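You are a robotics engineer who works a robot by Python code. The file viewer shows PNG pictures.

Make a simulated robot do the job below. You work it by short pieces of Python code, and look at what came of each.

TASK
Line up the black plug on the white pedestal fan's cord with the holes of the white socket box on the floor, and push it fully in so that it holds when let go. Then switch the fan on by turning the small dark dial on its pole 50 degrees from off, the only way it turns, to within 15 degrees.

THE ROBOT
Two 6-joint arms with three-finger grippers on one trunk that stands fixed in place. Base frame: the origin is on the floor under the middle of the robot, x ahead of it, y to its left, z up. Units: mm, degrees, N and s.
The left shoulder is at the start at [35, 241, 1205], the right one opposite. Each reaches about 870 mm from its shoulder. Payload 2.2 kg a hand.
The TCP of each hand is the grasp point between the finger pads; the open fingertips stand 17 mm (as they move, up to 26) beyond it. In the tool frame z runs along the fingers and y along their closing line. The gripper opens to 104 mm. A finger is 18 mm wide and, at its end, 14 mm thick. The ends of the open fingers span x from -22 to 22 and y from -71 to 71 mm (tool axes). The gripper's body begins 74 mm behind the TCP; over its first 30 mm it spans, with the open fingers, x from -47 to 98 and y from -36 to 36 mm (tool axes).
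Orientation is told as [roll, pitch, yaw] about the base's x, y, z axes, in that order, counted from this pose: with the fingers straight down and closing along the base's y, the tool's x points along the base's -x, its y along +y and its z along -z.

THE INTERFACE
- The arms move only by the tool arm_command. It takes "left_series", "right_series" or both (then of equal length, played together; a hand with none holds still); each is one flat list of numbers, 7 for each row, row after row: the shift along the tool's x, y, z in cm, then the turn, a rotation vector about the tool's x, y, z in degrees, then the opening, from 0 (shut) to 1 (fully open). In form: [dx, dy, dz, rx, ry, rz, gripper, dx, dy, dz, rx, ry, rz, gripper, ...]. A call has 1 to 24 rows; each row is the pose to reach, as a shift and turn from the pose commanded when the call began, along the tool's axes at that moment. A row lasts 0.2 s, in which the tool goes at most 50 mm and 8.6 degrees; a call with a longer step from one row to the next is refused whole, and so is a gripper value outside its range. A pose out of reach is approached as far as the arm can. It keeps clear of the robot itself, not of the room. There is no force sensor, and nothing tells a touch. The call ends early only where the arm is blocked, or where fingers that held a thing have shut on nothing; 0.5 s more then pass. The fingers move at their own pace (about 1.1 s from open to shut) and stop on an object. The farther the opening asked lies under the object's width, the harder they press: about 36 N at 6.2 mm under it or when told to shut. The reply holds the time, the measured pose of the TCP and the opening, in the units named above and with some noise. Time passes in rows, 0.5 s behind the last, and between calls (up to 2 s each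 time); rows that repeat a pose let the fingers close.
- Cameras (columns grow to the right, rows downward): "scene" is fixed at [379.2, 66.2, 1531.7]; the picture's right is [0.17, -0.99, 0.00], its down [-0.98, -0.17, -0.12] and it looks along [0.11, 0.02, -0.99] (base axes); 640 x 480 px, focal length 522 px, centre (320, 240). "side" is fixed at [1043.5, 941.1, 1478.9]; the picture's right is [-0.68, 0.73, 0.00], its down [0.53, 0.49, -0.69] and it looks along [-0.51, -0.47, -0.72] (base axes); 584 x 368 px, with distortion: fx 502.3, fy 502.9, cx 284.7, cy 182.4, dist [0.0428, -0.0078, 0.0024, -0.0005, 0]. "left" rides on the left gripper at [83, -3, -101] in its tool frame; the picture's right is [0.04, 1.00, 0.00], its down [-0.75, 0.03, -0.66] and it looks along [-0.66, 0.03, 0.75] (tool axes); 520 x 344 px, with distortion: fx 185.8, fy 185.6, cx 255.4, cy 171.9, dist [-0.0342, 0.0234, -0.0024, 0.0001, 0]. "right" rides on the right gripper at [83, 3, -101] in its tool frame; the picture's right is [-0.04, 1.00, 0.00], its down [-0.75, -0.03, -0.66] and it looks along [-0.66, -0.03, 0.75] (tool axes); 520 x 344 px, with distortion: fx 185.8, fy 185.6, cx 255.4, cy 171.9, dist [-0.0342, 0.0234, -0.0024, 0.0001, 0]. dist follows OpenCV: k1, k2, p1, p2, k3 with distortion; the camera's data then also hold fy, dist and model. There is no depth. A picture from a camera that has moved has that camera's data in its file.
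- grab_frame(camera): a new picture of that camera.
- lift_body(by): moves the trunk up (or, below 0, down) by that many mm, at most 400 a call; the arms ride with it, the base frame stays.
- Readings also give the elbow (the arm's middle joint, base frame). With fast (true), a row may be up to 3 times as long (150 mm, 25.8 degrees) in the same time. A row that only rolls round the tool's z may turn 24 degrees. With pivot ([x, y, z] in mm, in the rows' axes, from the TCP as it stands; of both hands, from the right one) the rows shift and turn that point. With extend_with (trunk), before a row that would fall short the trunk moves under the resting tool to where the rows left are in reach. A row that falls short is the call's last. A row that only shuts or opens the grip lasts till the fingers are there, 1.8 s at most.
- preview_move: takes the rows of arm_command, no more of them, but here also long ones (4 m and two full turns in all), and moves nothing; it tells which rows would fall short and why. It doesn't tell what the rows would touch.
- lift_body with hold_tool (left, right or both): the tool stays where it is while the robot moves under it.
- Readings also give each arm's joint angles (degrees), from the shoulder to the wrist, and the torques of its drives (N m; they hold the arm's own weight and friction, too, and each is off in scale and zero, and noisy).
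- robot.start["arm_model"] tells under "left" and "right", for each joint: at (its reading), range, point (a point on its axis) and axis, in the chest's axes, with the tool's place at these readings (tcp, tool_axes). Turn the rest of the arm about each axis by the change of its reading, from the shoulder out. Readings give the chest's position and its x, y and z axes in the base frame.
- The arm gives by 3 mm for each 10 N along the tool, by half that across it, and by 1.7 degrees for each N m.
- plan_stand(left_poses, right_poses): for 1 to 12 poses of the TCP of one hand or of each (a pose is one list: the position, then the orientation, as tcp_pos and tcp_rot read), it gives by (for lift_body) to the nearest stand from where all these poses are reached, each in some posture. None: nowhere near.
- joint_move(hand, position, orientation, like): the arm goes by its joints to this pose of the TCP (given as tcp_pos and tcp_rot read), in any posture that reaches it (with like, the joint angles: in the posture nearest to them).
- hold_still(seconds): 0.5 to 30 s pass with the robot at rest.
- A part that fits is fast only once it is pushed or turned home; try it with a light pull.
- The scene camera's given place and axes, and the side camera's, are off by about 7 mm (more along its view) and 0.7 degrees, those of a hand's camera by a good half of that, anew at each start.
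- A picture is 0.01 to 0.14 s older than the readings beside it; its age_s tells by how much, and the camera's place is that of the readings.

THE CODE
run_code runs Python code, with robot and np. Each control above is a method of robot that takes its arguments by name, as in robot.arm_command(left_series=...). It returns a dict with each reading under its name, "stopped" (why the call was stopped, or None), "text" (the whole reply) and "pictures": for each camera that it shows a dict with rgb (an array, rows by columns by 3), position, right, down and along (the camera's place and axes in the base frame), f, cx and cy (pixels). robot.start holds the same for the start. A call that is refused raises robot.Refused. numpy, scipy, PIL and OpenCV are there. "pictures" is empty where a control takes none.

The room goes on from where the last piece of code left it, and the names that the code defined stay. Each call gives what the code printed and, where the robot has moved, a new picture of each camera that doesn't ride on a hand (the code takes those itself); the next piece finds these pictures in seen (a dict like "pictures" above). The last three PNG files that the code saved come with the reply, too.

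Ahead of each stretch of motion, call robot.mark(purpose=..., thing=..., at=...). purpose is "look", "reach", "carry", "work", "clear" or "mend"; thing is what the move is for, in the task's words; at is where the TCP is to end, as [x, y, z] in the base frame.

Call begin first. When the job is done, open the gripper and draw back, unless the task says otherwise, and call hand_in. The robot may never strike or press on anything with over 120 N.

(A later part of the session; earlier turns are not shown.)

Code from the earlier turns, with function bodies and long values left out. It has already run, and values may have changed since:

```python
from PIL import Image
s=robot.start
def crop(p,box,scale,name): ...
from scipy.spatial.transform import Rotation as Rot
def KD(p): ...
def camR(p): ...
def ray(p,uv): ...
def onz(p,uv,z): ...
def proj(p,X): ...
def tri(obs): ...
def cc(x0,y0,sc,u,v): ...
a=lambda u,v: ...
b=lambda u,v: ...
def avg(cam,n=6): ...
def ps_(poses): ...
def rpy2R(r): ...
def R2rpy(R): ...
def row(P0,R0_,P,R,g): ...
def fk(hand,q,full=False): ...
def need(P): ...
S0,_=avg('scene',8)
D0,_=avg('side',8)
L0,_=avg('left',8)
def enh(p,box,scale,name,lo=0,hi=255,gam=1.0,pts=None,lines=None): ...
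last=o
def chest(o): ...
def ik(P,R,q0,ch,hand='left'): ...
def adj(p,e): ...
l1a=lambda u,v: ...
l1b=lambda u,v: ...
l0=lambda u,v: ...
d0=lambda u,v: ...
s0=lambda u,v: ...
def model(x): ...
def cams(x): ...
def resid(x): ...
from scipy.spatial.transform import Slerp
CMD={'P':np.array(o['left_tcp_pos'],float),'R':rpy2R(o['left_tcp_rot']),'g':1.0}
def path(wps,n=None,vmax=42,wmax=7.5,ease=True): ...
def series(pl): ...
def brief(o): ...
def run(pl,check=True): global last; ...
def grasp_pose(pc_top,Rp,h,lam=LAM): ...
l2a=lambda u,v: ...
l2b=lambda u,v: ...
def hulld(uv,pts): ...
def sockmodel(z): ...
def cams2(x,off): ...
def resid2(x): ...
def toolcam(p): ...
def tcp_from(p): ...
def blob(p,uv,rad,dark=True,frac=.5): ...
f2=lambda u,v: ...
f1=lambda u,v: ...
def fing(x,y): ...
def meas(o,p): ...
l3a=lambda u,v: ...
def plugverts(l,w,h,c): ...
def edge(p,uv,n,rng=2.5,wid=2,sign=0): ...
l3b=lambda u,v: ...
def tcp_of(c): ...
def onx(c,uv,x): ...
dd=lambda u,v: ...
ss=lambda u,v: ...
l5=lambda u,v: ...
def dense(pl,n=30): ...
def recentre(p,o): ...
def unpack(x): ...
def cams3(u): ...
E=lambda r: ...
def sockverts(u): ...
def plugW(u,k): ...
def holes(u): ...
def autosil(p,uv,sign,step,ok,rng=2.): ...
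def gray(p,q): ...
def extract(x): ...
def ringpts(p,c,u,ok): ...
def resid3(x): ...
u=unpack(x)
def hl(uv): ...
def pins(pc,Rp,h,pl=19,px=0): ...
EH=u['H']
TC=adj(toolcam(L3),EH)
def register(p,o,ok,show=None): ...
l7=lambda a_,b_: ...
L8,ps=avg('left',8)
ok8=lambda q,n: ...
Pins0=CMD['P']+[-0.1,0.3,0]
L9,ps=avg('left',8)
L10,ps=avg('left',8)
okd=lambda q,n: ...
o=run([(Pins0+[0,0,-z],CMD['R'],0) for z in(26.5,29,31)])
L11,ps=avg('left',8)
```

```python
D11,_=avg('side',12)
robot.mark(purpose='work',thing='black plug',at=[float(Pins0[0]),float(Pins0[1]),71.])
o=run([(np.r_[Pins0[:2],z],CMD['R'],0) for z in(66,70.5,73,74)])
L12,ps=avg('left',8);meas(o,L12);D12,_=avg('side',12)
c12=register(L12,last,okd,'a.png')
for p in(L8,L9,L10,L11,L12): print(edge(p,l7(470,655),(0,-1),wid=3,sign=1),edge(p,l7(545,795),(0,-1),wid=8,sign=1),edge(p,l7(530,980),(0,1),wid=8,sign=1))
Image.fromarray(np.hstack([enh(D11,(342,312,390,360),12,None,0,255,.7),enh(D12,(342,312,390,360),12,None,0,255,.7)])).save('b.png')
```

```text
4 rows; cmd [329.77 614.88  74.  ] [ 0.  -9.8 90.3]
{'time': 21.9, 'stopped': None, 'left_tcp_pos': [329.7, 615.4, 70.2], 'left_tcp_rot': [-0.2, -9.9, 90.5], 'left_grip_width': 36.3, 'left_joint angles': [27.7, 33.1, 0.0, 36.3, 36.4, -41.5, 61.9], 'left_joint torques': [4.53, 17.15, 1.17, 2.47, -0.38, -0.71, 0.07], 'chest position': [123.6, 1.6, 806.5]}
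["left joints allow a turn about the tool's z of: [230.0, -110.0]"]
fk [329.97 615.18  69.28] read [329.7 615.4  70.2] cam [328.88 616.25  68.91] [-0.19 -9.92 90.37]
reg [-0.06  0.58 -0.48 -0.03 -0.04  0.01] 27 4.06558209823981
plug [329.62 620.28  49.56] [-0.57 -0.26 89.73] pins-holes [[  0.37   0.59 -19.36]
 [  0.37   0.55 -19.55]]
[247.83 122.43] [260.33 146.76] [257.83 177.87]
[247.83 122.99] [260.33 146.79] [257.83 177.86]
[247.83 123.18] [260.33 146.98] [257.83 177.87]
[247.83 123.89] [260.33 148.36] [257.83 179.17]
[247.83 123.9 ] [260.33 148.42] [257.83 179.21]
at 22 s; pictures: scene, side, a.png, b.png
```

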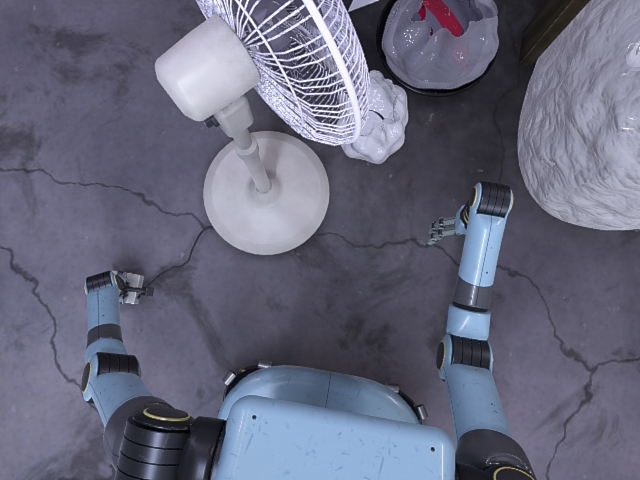

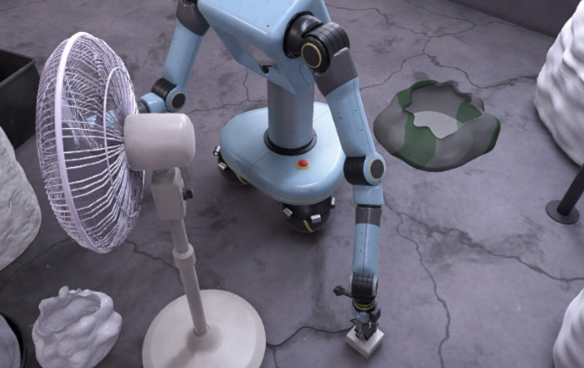

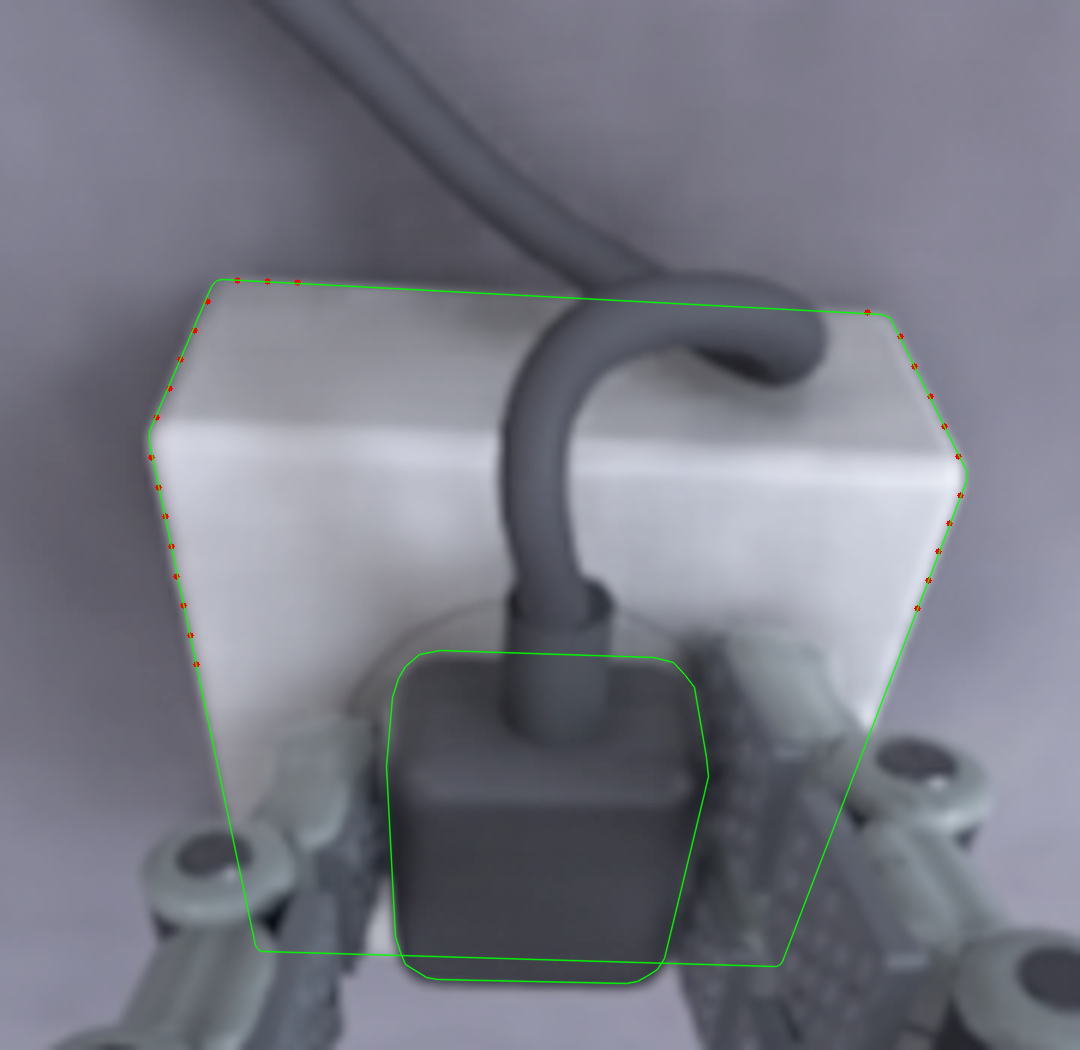

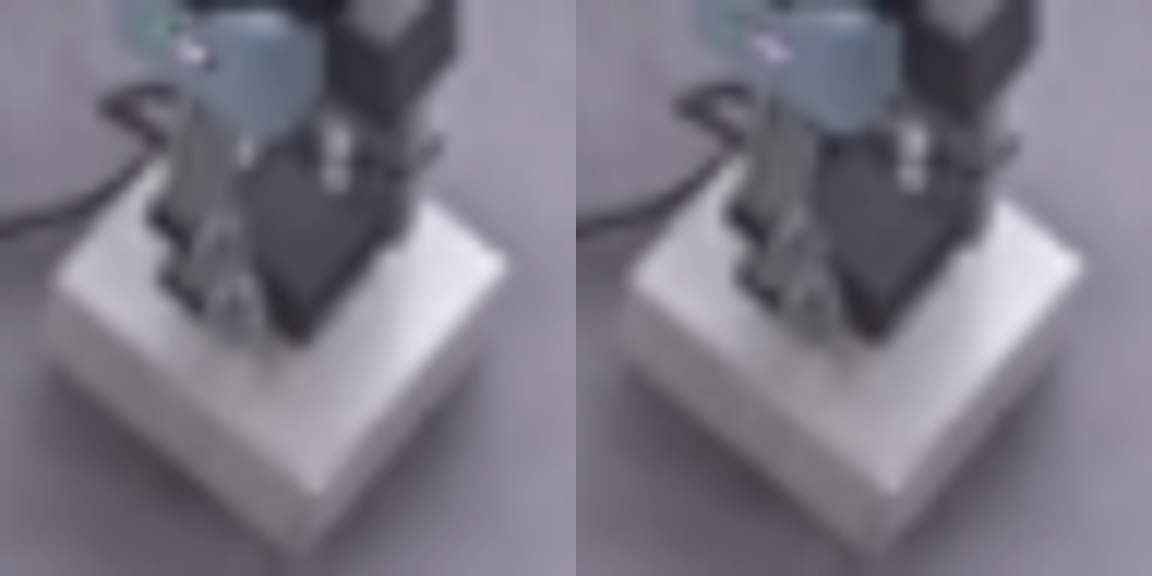

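```python
enh(S0,(195,90,260,150),16,'a.png',20,200)
enh(D0,(145,160,205,225),16,'b.png',10,180)
enh(L0,(178,196,228,256),16,'c.png',20,200);
```

```text
at 22 s; pictures: a.png, b.png, c.png
```

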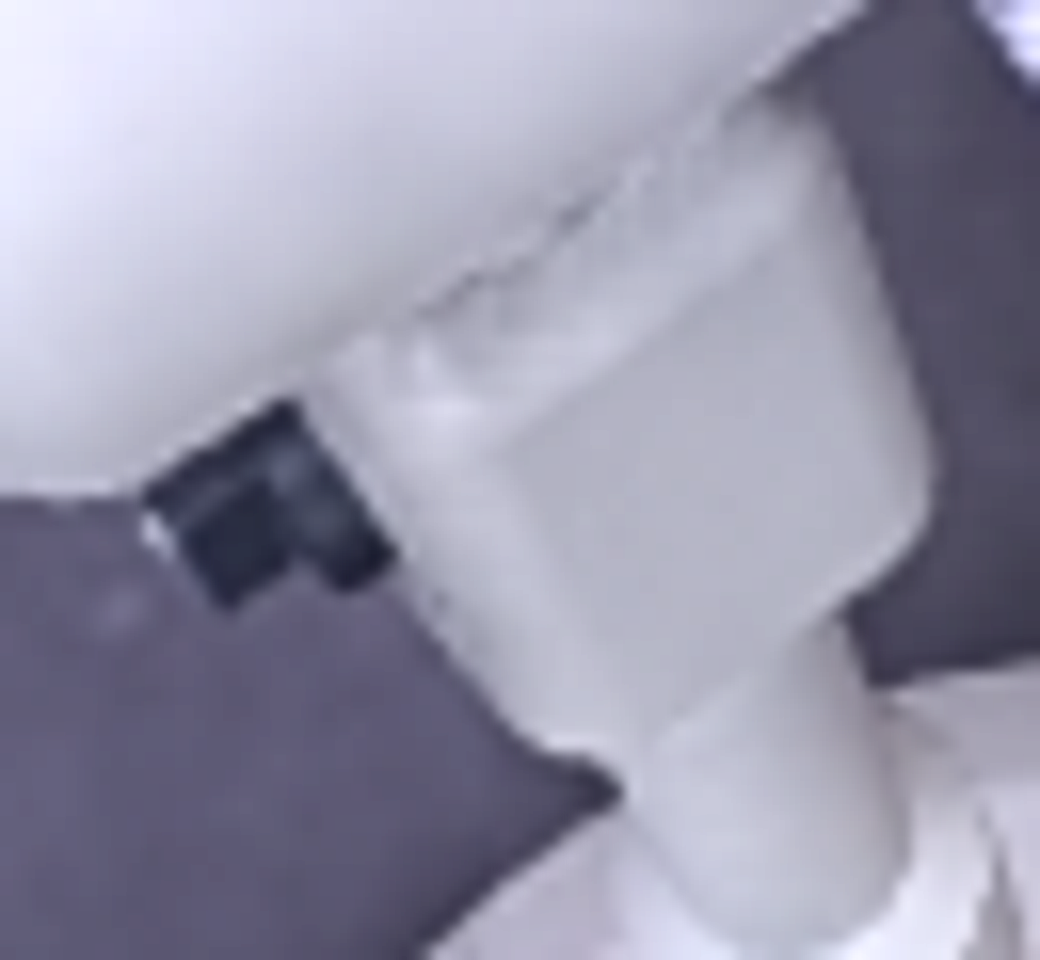

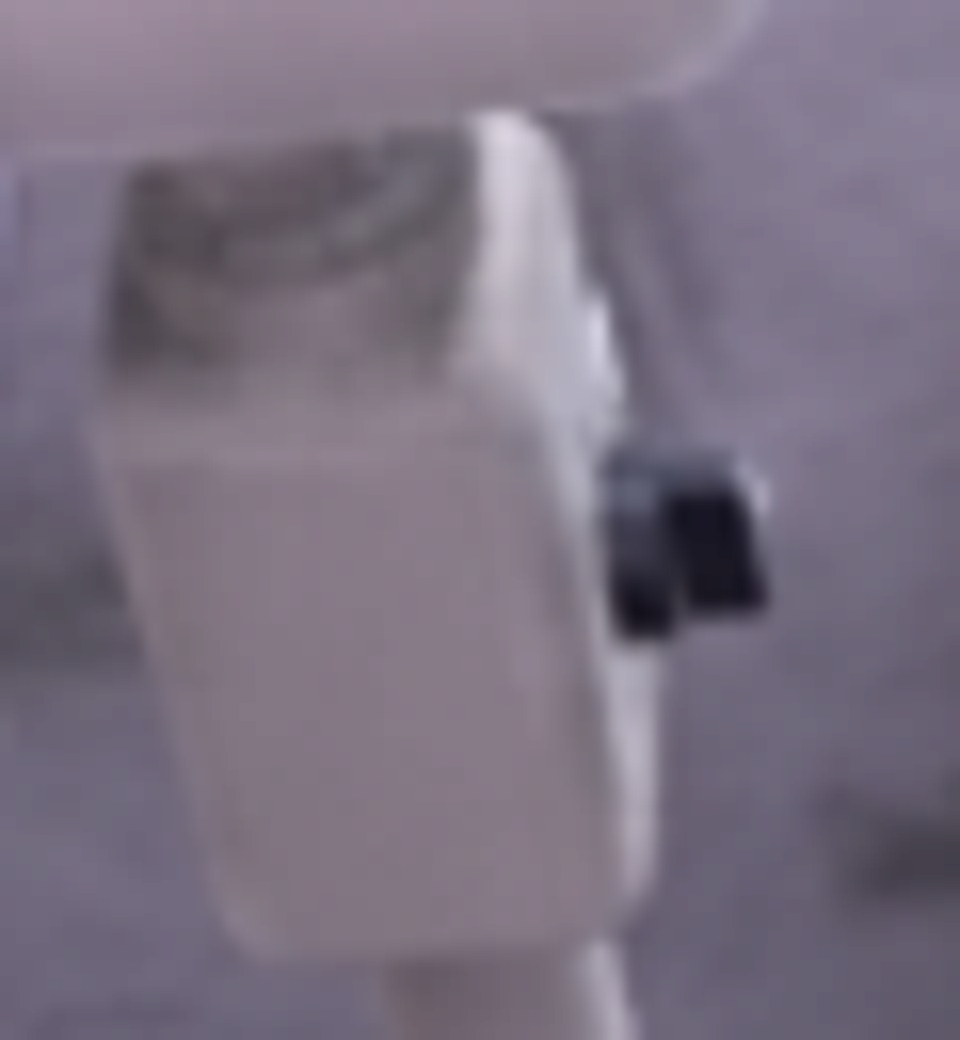

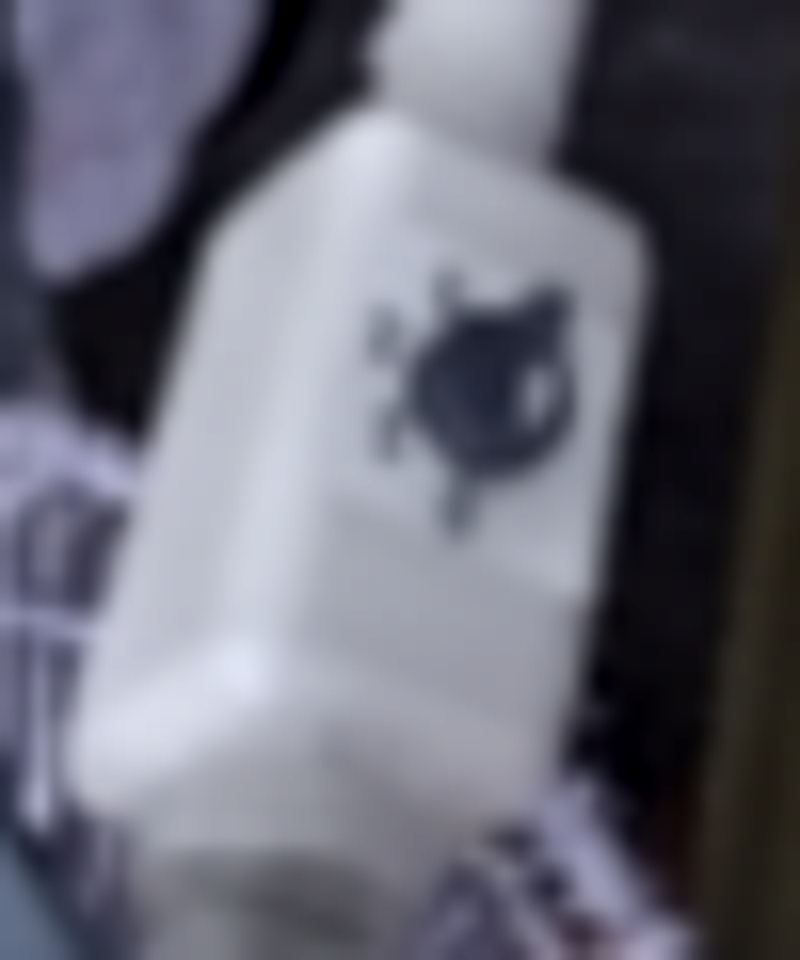

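```python
C=cams3(u);sa=lambda a_,b_:cc(195,90,16,a_,b_);da=lambda a_,b_:cc(145,160,16,a_,b_);la=lambda a_,b_:cc(178,196,16,a_,b_)
mk,e=tri([(C['S'],sa(153,530)),(C['D'],da(755,487)),(C['L0'],la(535,395))]);print('mark',mk,e)
fb,e=tri([(C['S'],sa(218,603)),(C['D'],da(768,600)),(C['L0'],la(557,287))]);print('fin bottom',fb,e)
bc,e=tri([(C['S'],sa(330,462)),(C['D'],da(610,545)),(C['L0'],la(475,402))]);print('base ctr',bc,e)
for cam_,q1,q2,z in[(C['S'],sa(770,250),sa(500,452),720),(C['S'],sa(910,555),sa(660,738),620),(C['D'],da(280,958),da(580,945),620),(C['D'],da(130,468),da(470,460),720)]:
    d=onz(cam_,q2,z)-onz(cam_,q1,z);print(np.degrees(np.arctan2(d[1],d[0])))
print('motor rear',tri([(C['S'],(176,90)),(C['D'],(193,140))]))
print('motor ctr',tri([(C['S'],(207,68)),(C['D'],(160,141))]))
print('pole foot',tri([(C['S'],(263,187)),(C['D'],(201,330))]))
```

```text
mark [640.22 298.98 697.03] [0.7, 1.0, 0.9]
fin bottom [641.11 297.93 674.94] [0.9, 1.2, 0.9]
base ctr [654.82 285.32 687.67] [0.6, 0.8, 0.9]
138.04128112003616
137.2492899098149
135.81069229286322
134.5021110236132
motor rear (array([630.99, 311.38, 838.59]), [6.9, 6.9])
motor ctr (array([673.16, 271.74, 840.04]), [2.3, 2.3])
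pole foot (array([674.88, 266.81,  91.07]), [2.7, 2.7])
at 22 s; pictures: none, as the robot has not moved
```

```python
az=136.5;nD=np.array([np.cos(np.radians(az)),np.sin(np.radians(az)),0]);F=np.array([640.7,298.5,688.])
def Rdial(roll,nD=nD):
    z=-nD;x=np.array([0,0,-1.]);y=np.cross(z,x)
    return np.array([x,y,z]).T@E([0,0,roll])
ch=chest(last);qn=last['left_joint angles']
for roll in(0,50,180,230):
    for back in(80,15):
        q,e=ik(F+nD*back,Rdial(roll),[30,60,0,100,60,-30,(60+roll+180)%360-180],ch);print(roll,back,q,round(e,1),ch[0]+ch[1]@fk('left',q,True)[2][3])
def simulate(pl):
    q=np.array(last['left_joint angles'])
    for P,R,g in pl:
        q,e=ik(P,R,q,ch);print(P,q,round(e,1))
for roll in(0,180):
    print(roll,np.degrees(Rot.from_matrix(CMD['R'].T@Rdial(roll)).magnitude()))
```

```text
0 80 [  6.74  89.99   0.   111.15  33.11  31.57  44.92] 24.8 [169.13 585.82 785.57]
0 15 [ 29.63  61.18   0.   113.95 125.62 -25.33 -59.4 ] 0.0 [175.19 543.12 632.15]
50 80 [  6.75  89.99   0.   111.15  33.11  31.56  -5.07] 24.8 [169.13 585.82 785.57]
50 15 [ 29.64  61.19   0.   113.94 -54.34  25.31  70.58] 0.0 [175.21 543.17 632.24]
180 80 [   6.73   89.99    0.    111.17   33.14   31.56 -135.12] 24.8 [169.13 585.82 785.57]
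180 15 [ 29.62  61.2    0.   113.96 -54.34  25.29 -59.43] 0.0 [175.15 543.18 632.25]
230 80 [  11.36   85.      0.    110.58   18.57   29.27 -172.  ] 26.0 [161.25 584.48 759.31]
230 15 [  29.62   61.19    0.    113.95  -54.34   25.3  -109.44] 0.0 [175.16 543.16 632.21]
0 145.07193336320208
180 107.33378668209839
at 22 s; pictures: none, as the robot has not moved
```

```python
ch0=chest(s)
def ikall(P,R,ch):
    out=[]
    for q1 in(-10,40):
        for q5,q6 in((60,-40),(-60,40),(120,-40),(-120,40),(0,30),(0,-30)):
            for q7 in(-90,90):
                q,e=ik(P,R,[q1,40,0,90,q5,q6,q7],ch)
                if e<.5 and not any(np.abs(q-w).max()<2 for w in out): out.append(q)
    return out
for by in(100,200,300):
    chh=(ch0[0]+[0,0,by-398],ch0[1])
    for back in(90,15):
        print(by,back,[list(np.round(q).astype(int).tolist()) for q in ikall(F+nD*back,Rdial(0),chh)])
```

```text
100 90 [[13, 44, 0, 88, 125, -46, -79], [13, 44, 0, 88, -55, 46, 101]]
100 15 [[23, 31, 0, 82, 108, -49, -72], [23, 31, 0, 82, -72, 49, 108]]
200 90 [[14, 35, 0, 73, 127, -53, -95], [14, 35, 0, 73, -53, 53, 85]]
200 15 [[23, 26, 0, 67, 115, -53, -92], [23, 26, 0, 67, -65, 53, 88]]
300 90 [[21, 27, 0, 47, 128, -65, -113], [21, 27, 0, 47, -52, 65, 67]]
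300 15 [[31, 20, 0, 37, 122, -63, -115], [31, 20, 0, 37, -58, 63, 65]]
at 22 s; pictures: none, as the robot has not moved
```

```python
Pr=np.r_[Pins0[:2],70.8];Pu=Pr+[0,-12,85]
robot.mark(purpose='clear',thing='black plug',at=[float(v) for v in Pu])
o=run([(Pr,CMD['R'],0),(Pr,CMD['R'],0.55)]+[(Pr+(Pu-Pr)*t,CMD['R'],0.55) for t in(.15,.45,.8,1)])
L13,ps=avg('left',8);meas(o,L13);D13,_=avg('side',12)
c13=register(L13,last,lambda q,n:abs(n[0])>.7 or n[1]>.7)
seat=holes(u).mean(0)+[0,0,u['dim'][2]/2];Wseat=plugverts(*u['dim'])@E([0,0,89.6]).T+seat
enh(L13,(195,25,325,145),8,'a.png',0,255,.7,lines=hl(proj(c13,Wseat))+hl(proj(c13,sockverts(u))))
enh(D13,(342,312,390,360),20,'b.png',0,255,.7,lines=hl(proj(adj(D13,u['D']),Wseat)));
```

```text
6 rows; cmd [329.77 602.88 155.8 ] [ 0.  -9.8 90.3]
{'time': 23.7, 'stopped': None, 'left_tcp_pos': [327.4, 603.9, 154.6], 'left_tcp_rot': [0.1, -10.1, 90.3], 'left_grip_width': 57.4, 'left_joint angles': [9.0, 43.2, 0.0, 70.7, 38.3, -55.4, 81.3], 'left_joint torques': [3.28, 14.07, 1.36, 2.81, -0.11, 0.12, 0.02], 'chest position': [122.8, 0.8, 807.6]}
["left joints allow a turn about the tool's z of: [250.0, -90.0]"]
fk [327.08 605.   156.32] read [327.4 603.9 154.6] cam [328.08 603.71 155.57] [-0.05 -9.9  90.36]
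reg [-0.48  0.32  0.23 -0.03 -0.06  0.01] 43 7.345567351868223
plug [327.91 609.46 135.09] [-0.45 -0.23 89.72] pins-holes [[ -1.4  -10.24  66.15]
 [ -1.4  -10.27  66.  ]]
at 24 s; pictures: scene, side, a.png, b.png
```

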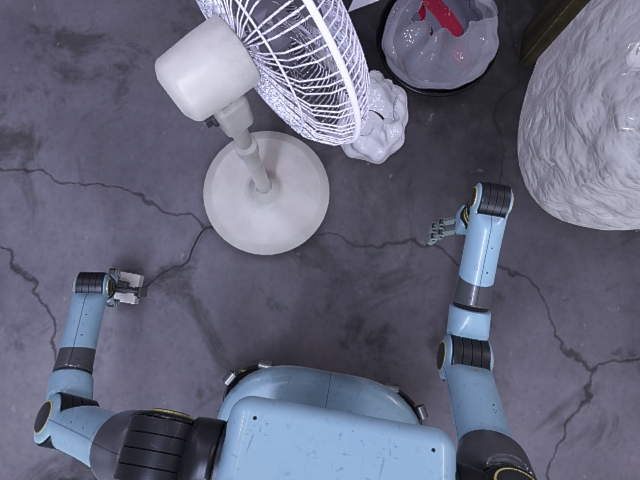

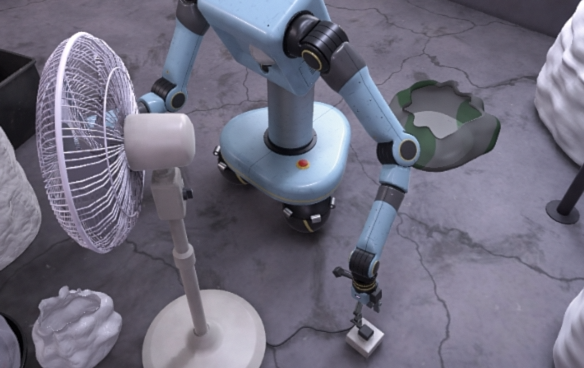

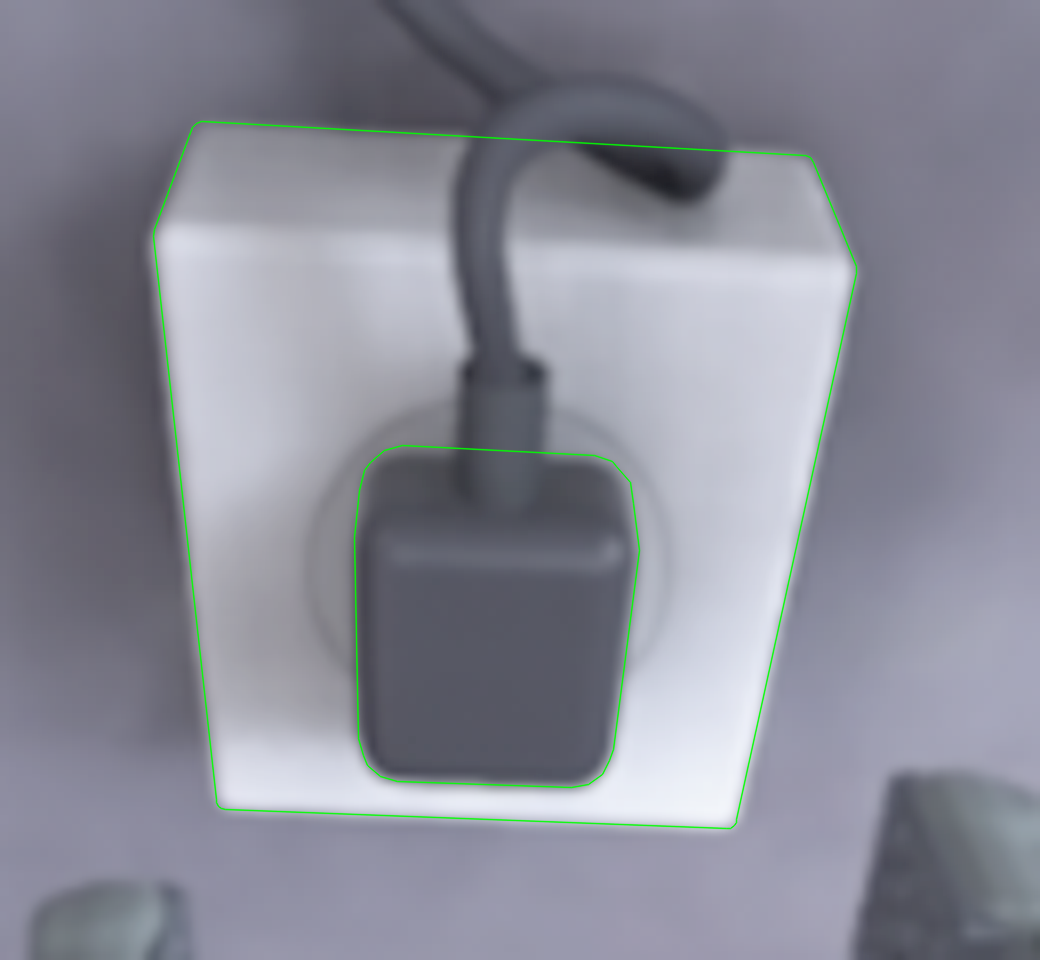

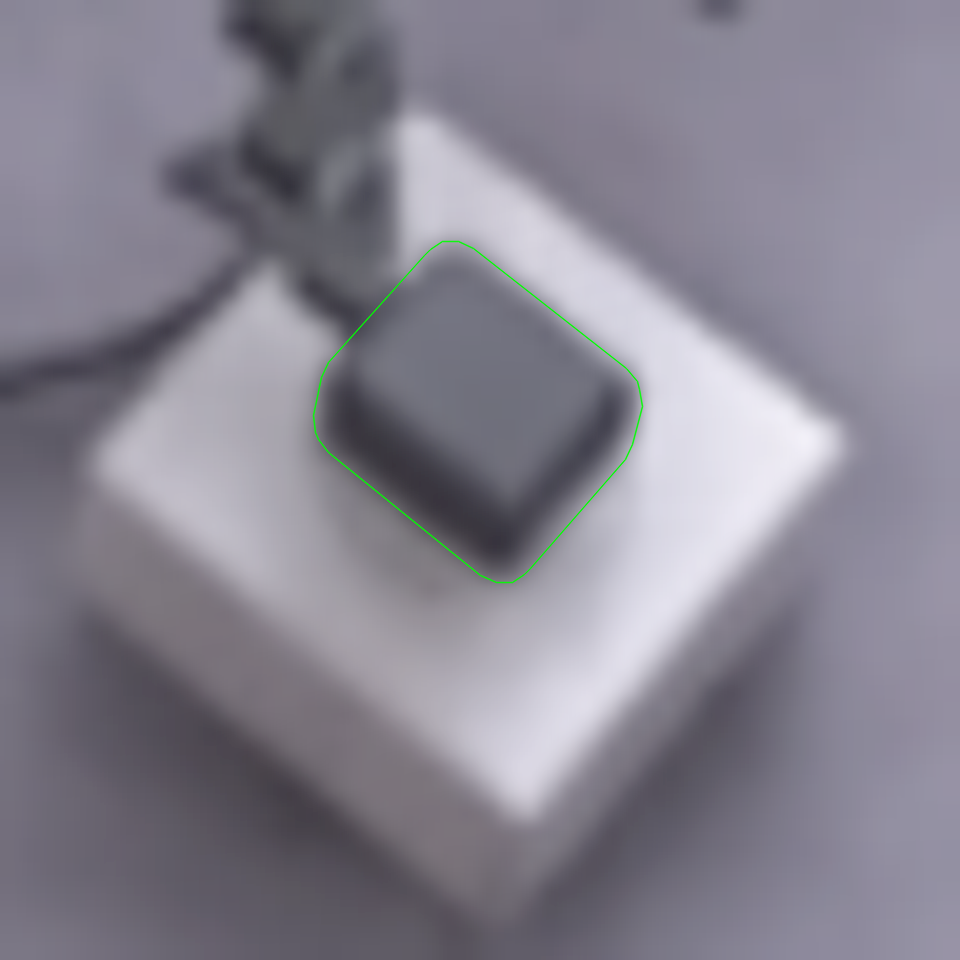

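```python
robot.mark(purpose='reach',thing='small dark dial',at=[float(v) for v in F+nD*16])
o=robot.lift_body(by=200);last=o;print(o['text'])
ch=chest(o);c,A=ch
CMD.update(P=(np.array(o['left_tcp_pos'])+c+A@fk('left',o['left_joint angles'])[0])/2,R=rpy2R(o['left_tcp_rot']))
Ppre=F+nD*75
pl=path([(F+nD*150+[-15,-15,-45],Slerp([0,1],Rot.from_matrix([CMD['R'],Rdial(180)]))(.85).as_matrix(),0.4),(Ppre,Rdial(180),0.36)])
simulate(pl);print(len(pl),robot.preview_move(left_series=series(pl))['text'])
```

```text
time: 26.7
left_tcp_pos: [328.9, 602.9, 355.3]
left_tcp_rot: [0.0, -9.8, 90.3]
left_grip_width: 57.4
left_joint angles: [7.7, 37.8, 0.0, 59.4, 33.0, -59.1, 74.9]
left_joint torques: [5.89, 14.86, 1.6, 4.26, -0.09, -0.01, 0.11]
left_elbow: [83.6, 453.6, 730.2]
right_tcp_pos: [585.2, -241.6, 529.7]
right_tcp_rot: [-0.2, 13.8, -0.1]
right_grip_width: 103.9
right_joint angles: [52.3, -0.1, 0.0, 50.7, -0.2, -104.7, 0.1]
right_joint torques: [20.68, 0.8, 1.83, 6.07, 0.22, -0.56, -0.09]
right_elbow: [318.7, -241.0, 759.1]
trunk travel left (down, up): [-200.0, 542.0]
chest position: [55.0, 0.9, 1008.0]
chest axes: [[0.9775, 0.0, -0.2108], [0.0, 1.0, -0.0002], [0.2108, 0.0002, 0.9775]]
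[329.24 596.64 364.11] [  5.86  39.31   0.    62.57  37.02 -60.16  75.86] 0.0
[332.05 582.76 383.55] [  2.47  42.5    0.    68.    45.5  -61.26  77.8 ] 0.0
[338.6  564.37 409.06] [ -1.14  46.61   0.    73.39  56.57 -61.16  80.04] 0.0
[348.07 546.1  434.13] [ -3.93  50.37   0.    77.25  67.38 -59.88  81.58] 0.0
[360.19 527.95 458.78] [ -5.95  53.6    0.    79.99  77.85 -58.03  82.25] 0.0
[374.66 509.91 483.04] [ -7.18  56.09   0.    81.91  87.83 -56.12  82.14] 0.0
[391.2  491.97 506.92] [ -7.58  57.7    0.    83.22  97.07 -54.54  81.52] 0.0
[409.52 474.13 530.46] [ -7.12  58.32   0.    84.11 105.3  -53.44  80.81] 0.0
[429.33 456.38 553.68] [ -5.84  57.94   0.    84.69 112.3  -52.76  80.35] 0.0
[450.34 438.71 576.6 ] [ -3.88  56.63   0.    85.08 118.05 -52.29  80.35] 0.0
[472.27 421.12 599.24] [ -1.4   54.49   0.    85.34 122.65 -51.8   80.79] 0.0
[494.83 403.59 621.63] [  1.42  51.65   0.    85.51 126.32 -51.08  81.55] 0.0
[517.73 386.12 643.79] [  4.45  48.22   0.    85.6  129.27 -50.02  82.41] 0.0
[547.28 368.88 665.21] [  9.12  43.39   0.    84.33 130.22 -49.43  83.89] 0.0
[573.85 356.08 680.78] [ 13.53  39.07   0.    82.26 130.16 -49.16  84.91] 0.0
[586.3  350.13 688.  ] [ 15.55  37.05   0.    81.17 130.26 -48.93  85.15] 0.0
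16 every row is in reach
at 27 s; pictures: scene, side
```

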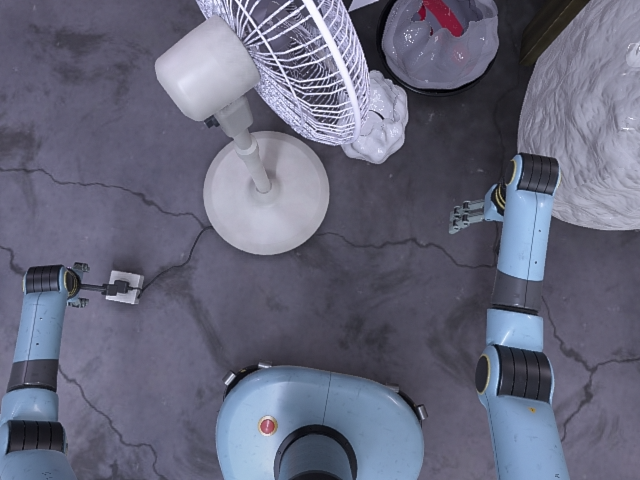

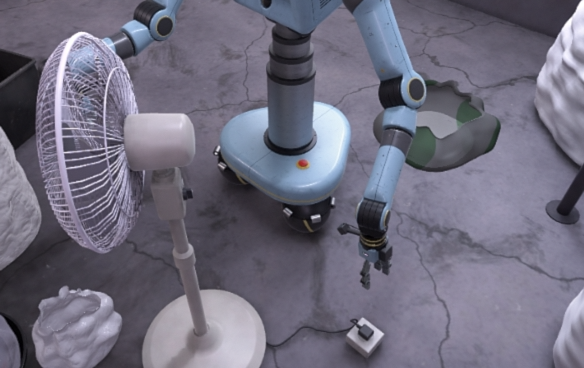

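```python
o=run(pl)
L14,ps=avg('left',8);meas(o,L14);c14=adj(recentre(L14,o),EH)
enh(L14,(0,0,520,344),2,'a.png');enh(L14,(215,55,305,150),10,'b.png',0,230,.8,pts=proj(c14,[mk,fb,bc,F]));
```

```text
code38:2: UserWarning: Gimbal lock detected. Setting third angle to zero since it is not possible to uniquely determine all angles.
  o=run(pl)
16 rows; cmd [586.3  350.13 688.  ] [-136.5   90.     0. ]
{'time': 30.5, 'stopped': None, 'left_tcp_pos': [587.8, 351.3, 687.4], 'left_tcp_rot': [162.9, 89.8, -60.5], 'left_grip_width': 38.5, 'left_joint angles': [15.7, 37.1, 0.0, 80.9, 130.4, -49.0, 85.1], 'left_joint torques': [11.3, 11.69, 1.09, 6.93, 1.41, -0.05, 0.03], 'chest position': [55.1, 0.8, 1008.1]}
["left joints allow a turn about the tool's z of: [250.0, -80.0]"]
fk [587.2  351.5  688.28] read [587.8 351.3 687.4] cam [587.37 350.54 688.  ] [-168.45   89.94  -31.86]
at 30 s; pictures: scene, side, a.png, b.png
```

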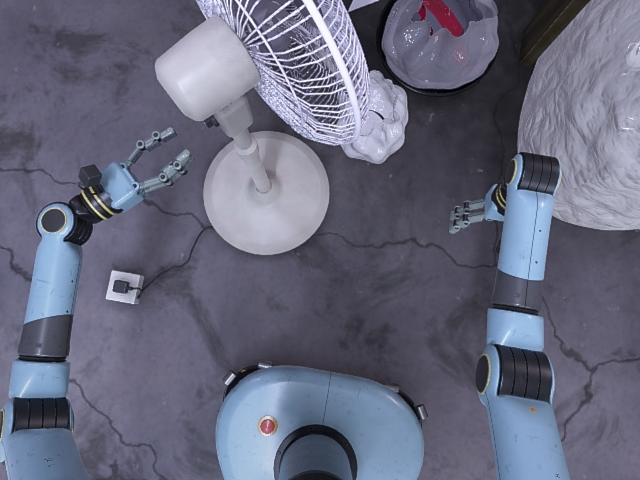

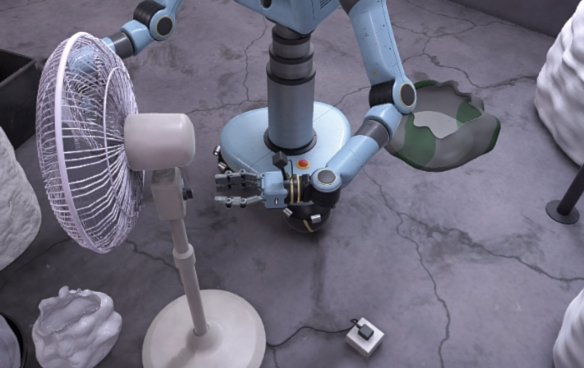

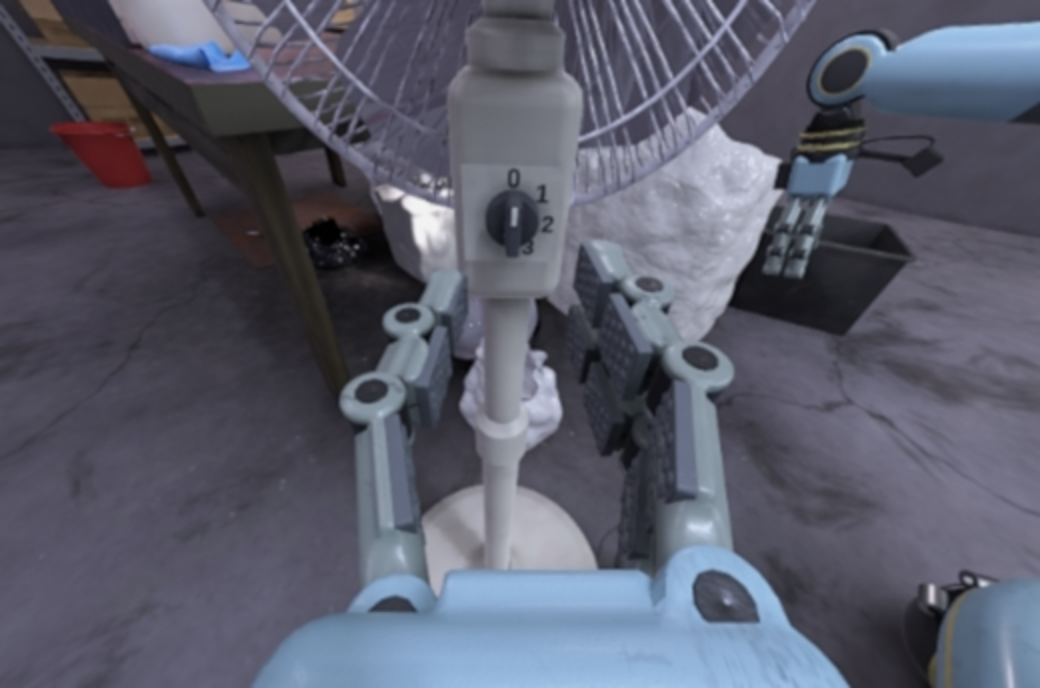

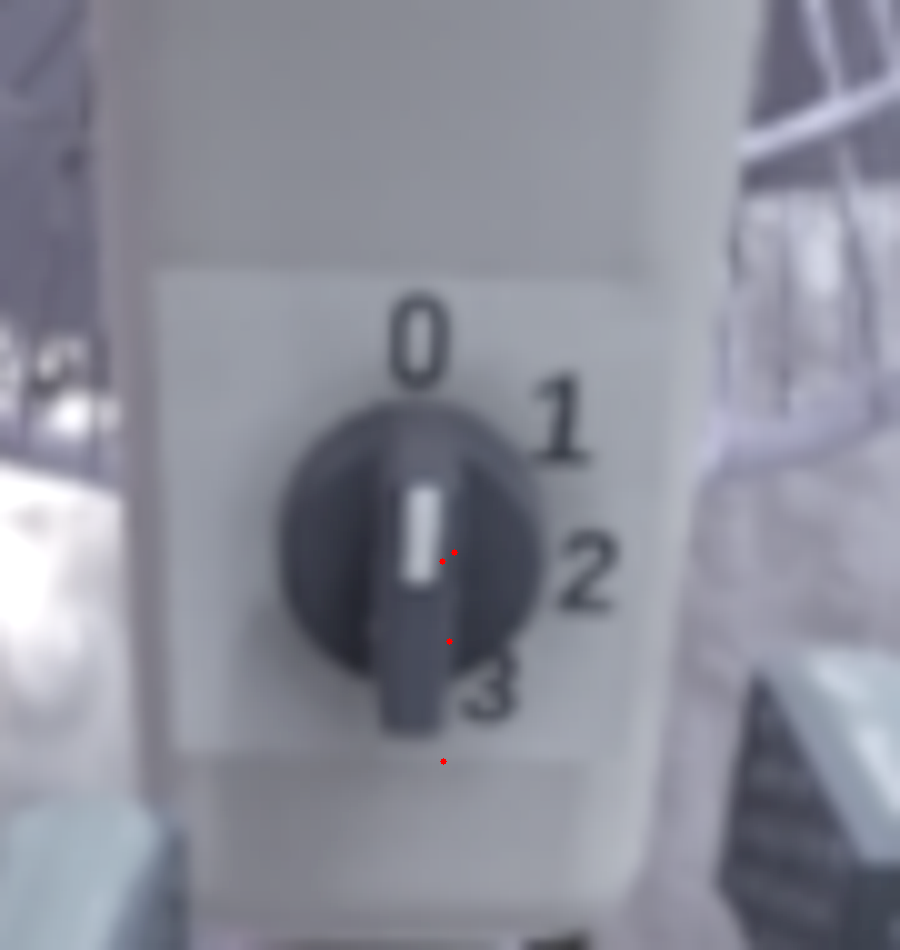

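```python
import warnings;warnings.filterwarnings('ignore')
S14,_=avg('scene',10);D14,_=avg('side',10)
Tp,TR=tcp_of(c14)
dsc=[onx(TC,blob(L14,f1(408,314),11,frac=.4),11.2),onx(TC,blob(L14,f1(372,390),14,frac=.4),11.2),onx(TC,blob(L14,f1(648,285),11,frac=.4),24.2),onx(TC,blob(L14,f1(700,357),14,frac=.4),24.2),onx(TC,f1(458,271),9),onx(TC,f1(582,240),22)]
print(np.array(dsc));Wd=np.array(dsc)@TR.T+Tp
s14=adj(S14,u['S']);d14=adj(D14,u['D'])
enh(S14,(130,105,230,185),11,'a.png',10,220,pts=proj(s14,list(Wd)+[mk,fb,bc]))
enh(D14,(170,160,260,220),12,'b.png',10,220,pts=proj(d14,list(Wd)+[mk,fb,bc]));
```

```text
[[ 11.2  -34.07  -2.59]
 [ 11.2  -36.72 -32.46]
 [ 24.2   34.39  -3.21]
 [ 24.2   36.98 -32.91]
 [  9.   -22.37  27.54]
 [ 22.    20.7   28.18]]
at 30 s; pictures: a.png, b.png
```

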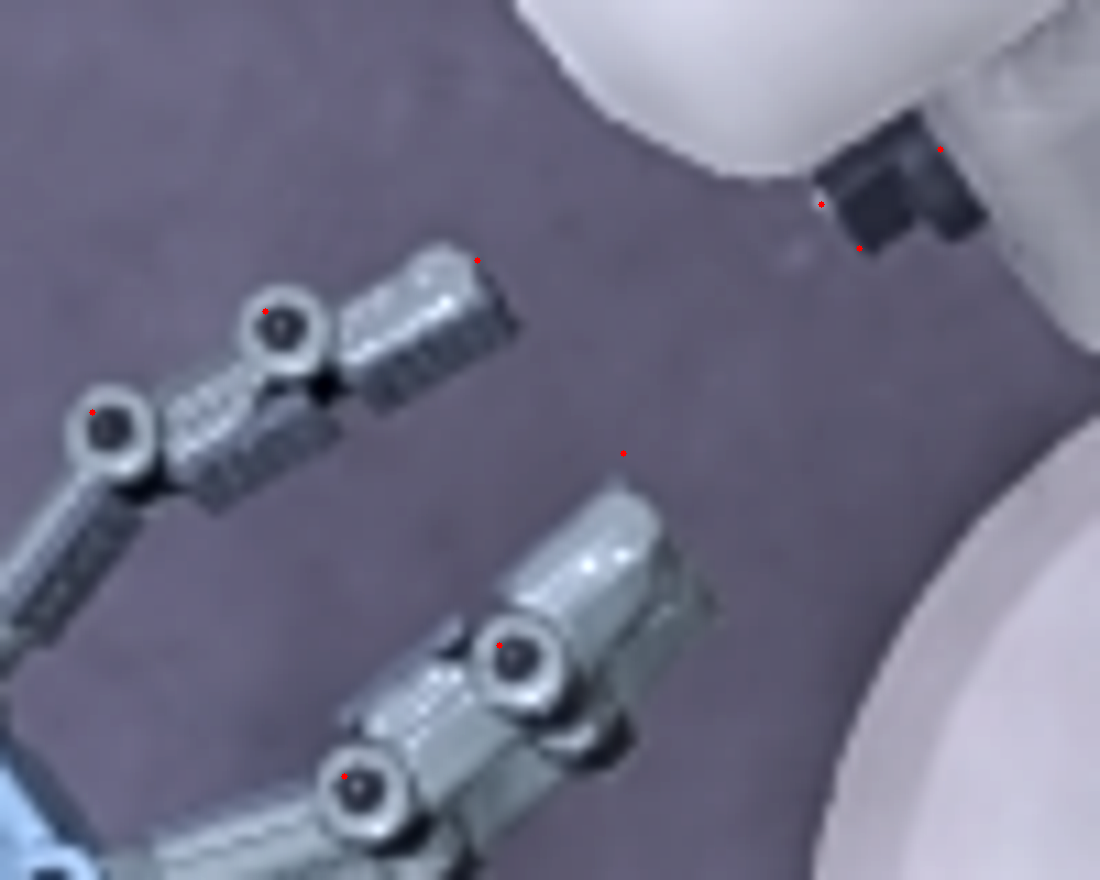

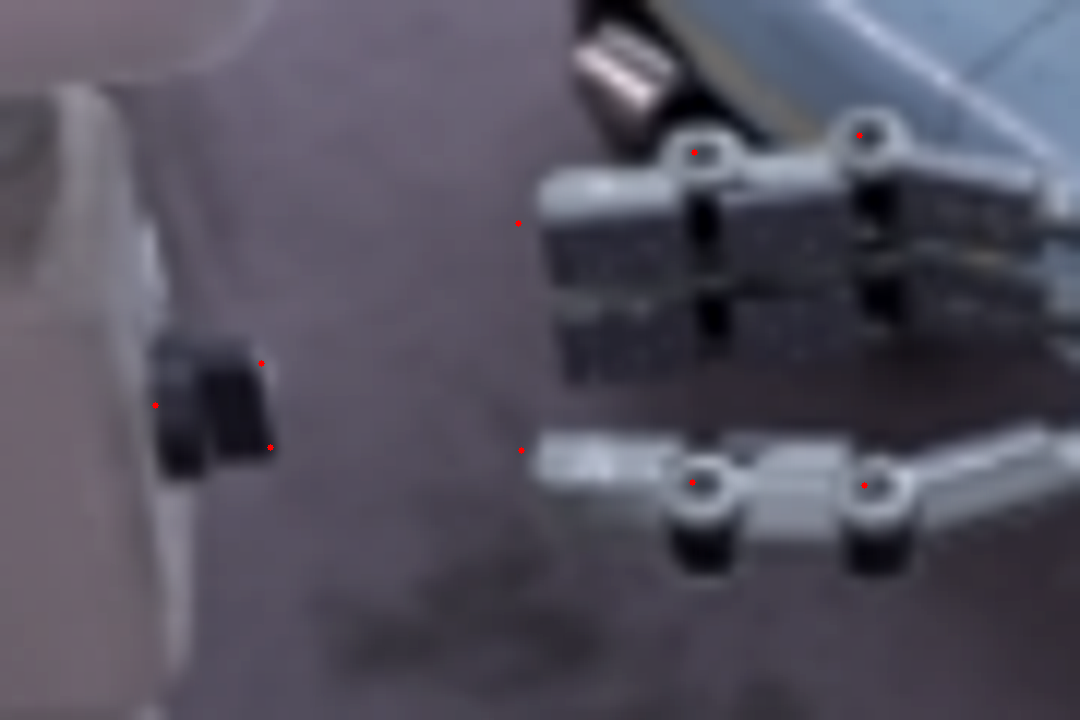

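```python
oS=np.mean([blob(S14,cc(130,105,11,*q),3)-w for q,w in zip([(283,328),(108,428),(515,660),(359,790)],proj(s14,Wd[:4]))],0)
oD=np.array([10,0])/12;print(oS)
le=lambda a_,b_:cc(215,55,10,a_,b_)
def t3(qs,qd,ql): return tri([(s14,np.array(sa(*qs))-oS),(d14,np.array(da(*qd))-oD),(c14,le(*ql)),(c14,le(*ql))])
mk2,e=t3((153,532),(757,490),(422,536));print(mk2,e,TR.T@(mk2-Tp))
fb2,e=t3((218,600),(768,595),(411,737));print(fb2,e,TR.T@(fb2-Tp))
def onpl(c,uv,P,n):
    o_,d=ray(c,uv);return o_+d*((P-o_)@n)/(d@n)
tl=lambda P:TR.T@(P-Tp)
Ff=(mk2+fb2)/2-nD*.3
for nm,q,dep in[('mark top',(425,485),0),('mark bot',(419,587),0),('fin bl',(381,735),0),('fin br',(442,737),0),('disc l',(280,555),12),('disc r',(543,565),12),('disc top back',(415,400),20),('plate tl',(157,270),20),('plate bl',(178,752),20),('plate t2',(600,281),20),('plate b2',(560,763),20),('0',(419,342),20),('1',(562,420),20),('2',(588,572),20),('3',(490,690),20)]:
    print(nm,tl(onpl(c14,le(*q),Ff-nD*dep,nD)))
# fin height and disc thickness from the side view
for q in[(765,600),(680,612),(620,630)]: print(tl(onpl(d14,np.array(da(*q))-oD,fb2,TR[:,1])))
for q in[(222,608),(300,555),(345,597),(400,558)]: print(tl(onz(s14,np.array(sa(*q))-oS,fb2[2])))
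```

```text
[1.62 1.46]
[642.11 301.36 698.77] [0.4, 0.5, 0.2, 0.2] [10.74 -1.41 73.97]
[643.11 299.98 677.53] [0.6, 0.5, 0.5, 0.5] [-10.5   -1.09  75.63]
mark top [14.76 -1.21 75.11]
mark bot [ 5.17 -1.38 75.1 ]
fin bl [-10.16  -4.52  75.09]
fin br [-10.19   1.5   75.08]
disc l [  2.78 -14.84  87.12]
disc r [ 2.59 11.21 87.08]
disc top back [15.49 -1.88 95.11]
plate tl [ 26.63 -26.47  95.16]
plate bl [-23.54 -26.73  95.11]
plate t2 [27.03 15.1  95.1 ]
plate b2 [-23.6   15.81  95.05]
0 [20.95 -1.71 95.12]
1 [14.05 12.67 95.09]
2 [-1.39 16.76 95.07]
3 [-15.02   7.43  95.07]
[-10.72  -1.09  76.16]
[-12.26  -1.09  87.71]
[-15.24  -1.09  96.14]
[-10.5    0.52  75.41]
[-10.51   0.73  85.47]
[-10.51   7.38  86.62]
[-10.52   7.38  93.82]
at 30 s; pictures: none, as the robot has not moved
```

```python
Fc=Tp+TR@[2.2,-1.6,75.1];Pd=Fc+nD*16.5;print(Fc,Pd,Tp-CMD['P'])
Pd_cmd=Pd-(Tp-CMD['P'])*.6
robot.mark(purpose='reach',thing='small dark dial',at=[float(v) for v in Pd])
o=run(path([(Pd_cmd,Rdial(180),0.2)],n=5))
L15,ps=avg('left',8);meas(o,L15);c15=adj(recentre(L15,o),EH)
S15,_=avg('scene',10);D15,_=avg('side',10)
up=np.array([0,0,1.]);rt=np.cross(-nD,up)
def fin(ang):
    a_=np.radians(ang);e1=up*np.cos(a_)+rt*np.sin(a_);e2=rt*np.cos(a_)-up*np.sin(a_)
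    return np.array([Fc+e1*i*12.5+e2*j*3 for i,j in((1,1),(1,-1),(-1,-1),(-1,1))])
enh(L15,(205,85,315,195),9,'a.png',0,230,.8,lines=hl(proj(c15,fin(0))))
enh(S15,(165,95,245,165),12,'b.png',10,220)
enh(D15,(165,165,235,220),14,'c.png',10,220);
```

```text
[643.07 300.72 690.23] [631.1  312.08 690.23] [ 1.12  1.04 -0.05]
5 rows; cmd [630.43 311.45 690.26] [-136.5   90.     0. ]
{'time': 32.2, 'stopped': None, 'left_tcp_pos': [632.2, 312.3, 691.4], 'left_tcp_rot': [175.8, 89.8, -47.7], 'left_grip_width': 20.0, 'left_joint angles': [23.5, 29.3, 0.0, 77.1, 118.9, -49.8, 89.9], 'left_joint torques': [13.55, 9.55, 1.22, 7.53, 1.36, 0.08, 0.06], 'chest position': [55.1, 0.8, 1008.1]}
["left joints allow a turn about the tool's z of: [260.0, -80.0]"]
fk [630.28 312.88 691.1 ] read [632.2 312.3 691.4] cam [632.42 312.07 690.79] [176.56  89.83 -46.89]
at 32 s; pictures: scene, side, a.png, b.png, c.png
```

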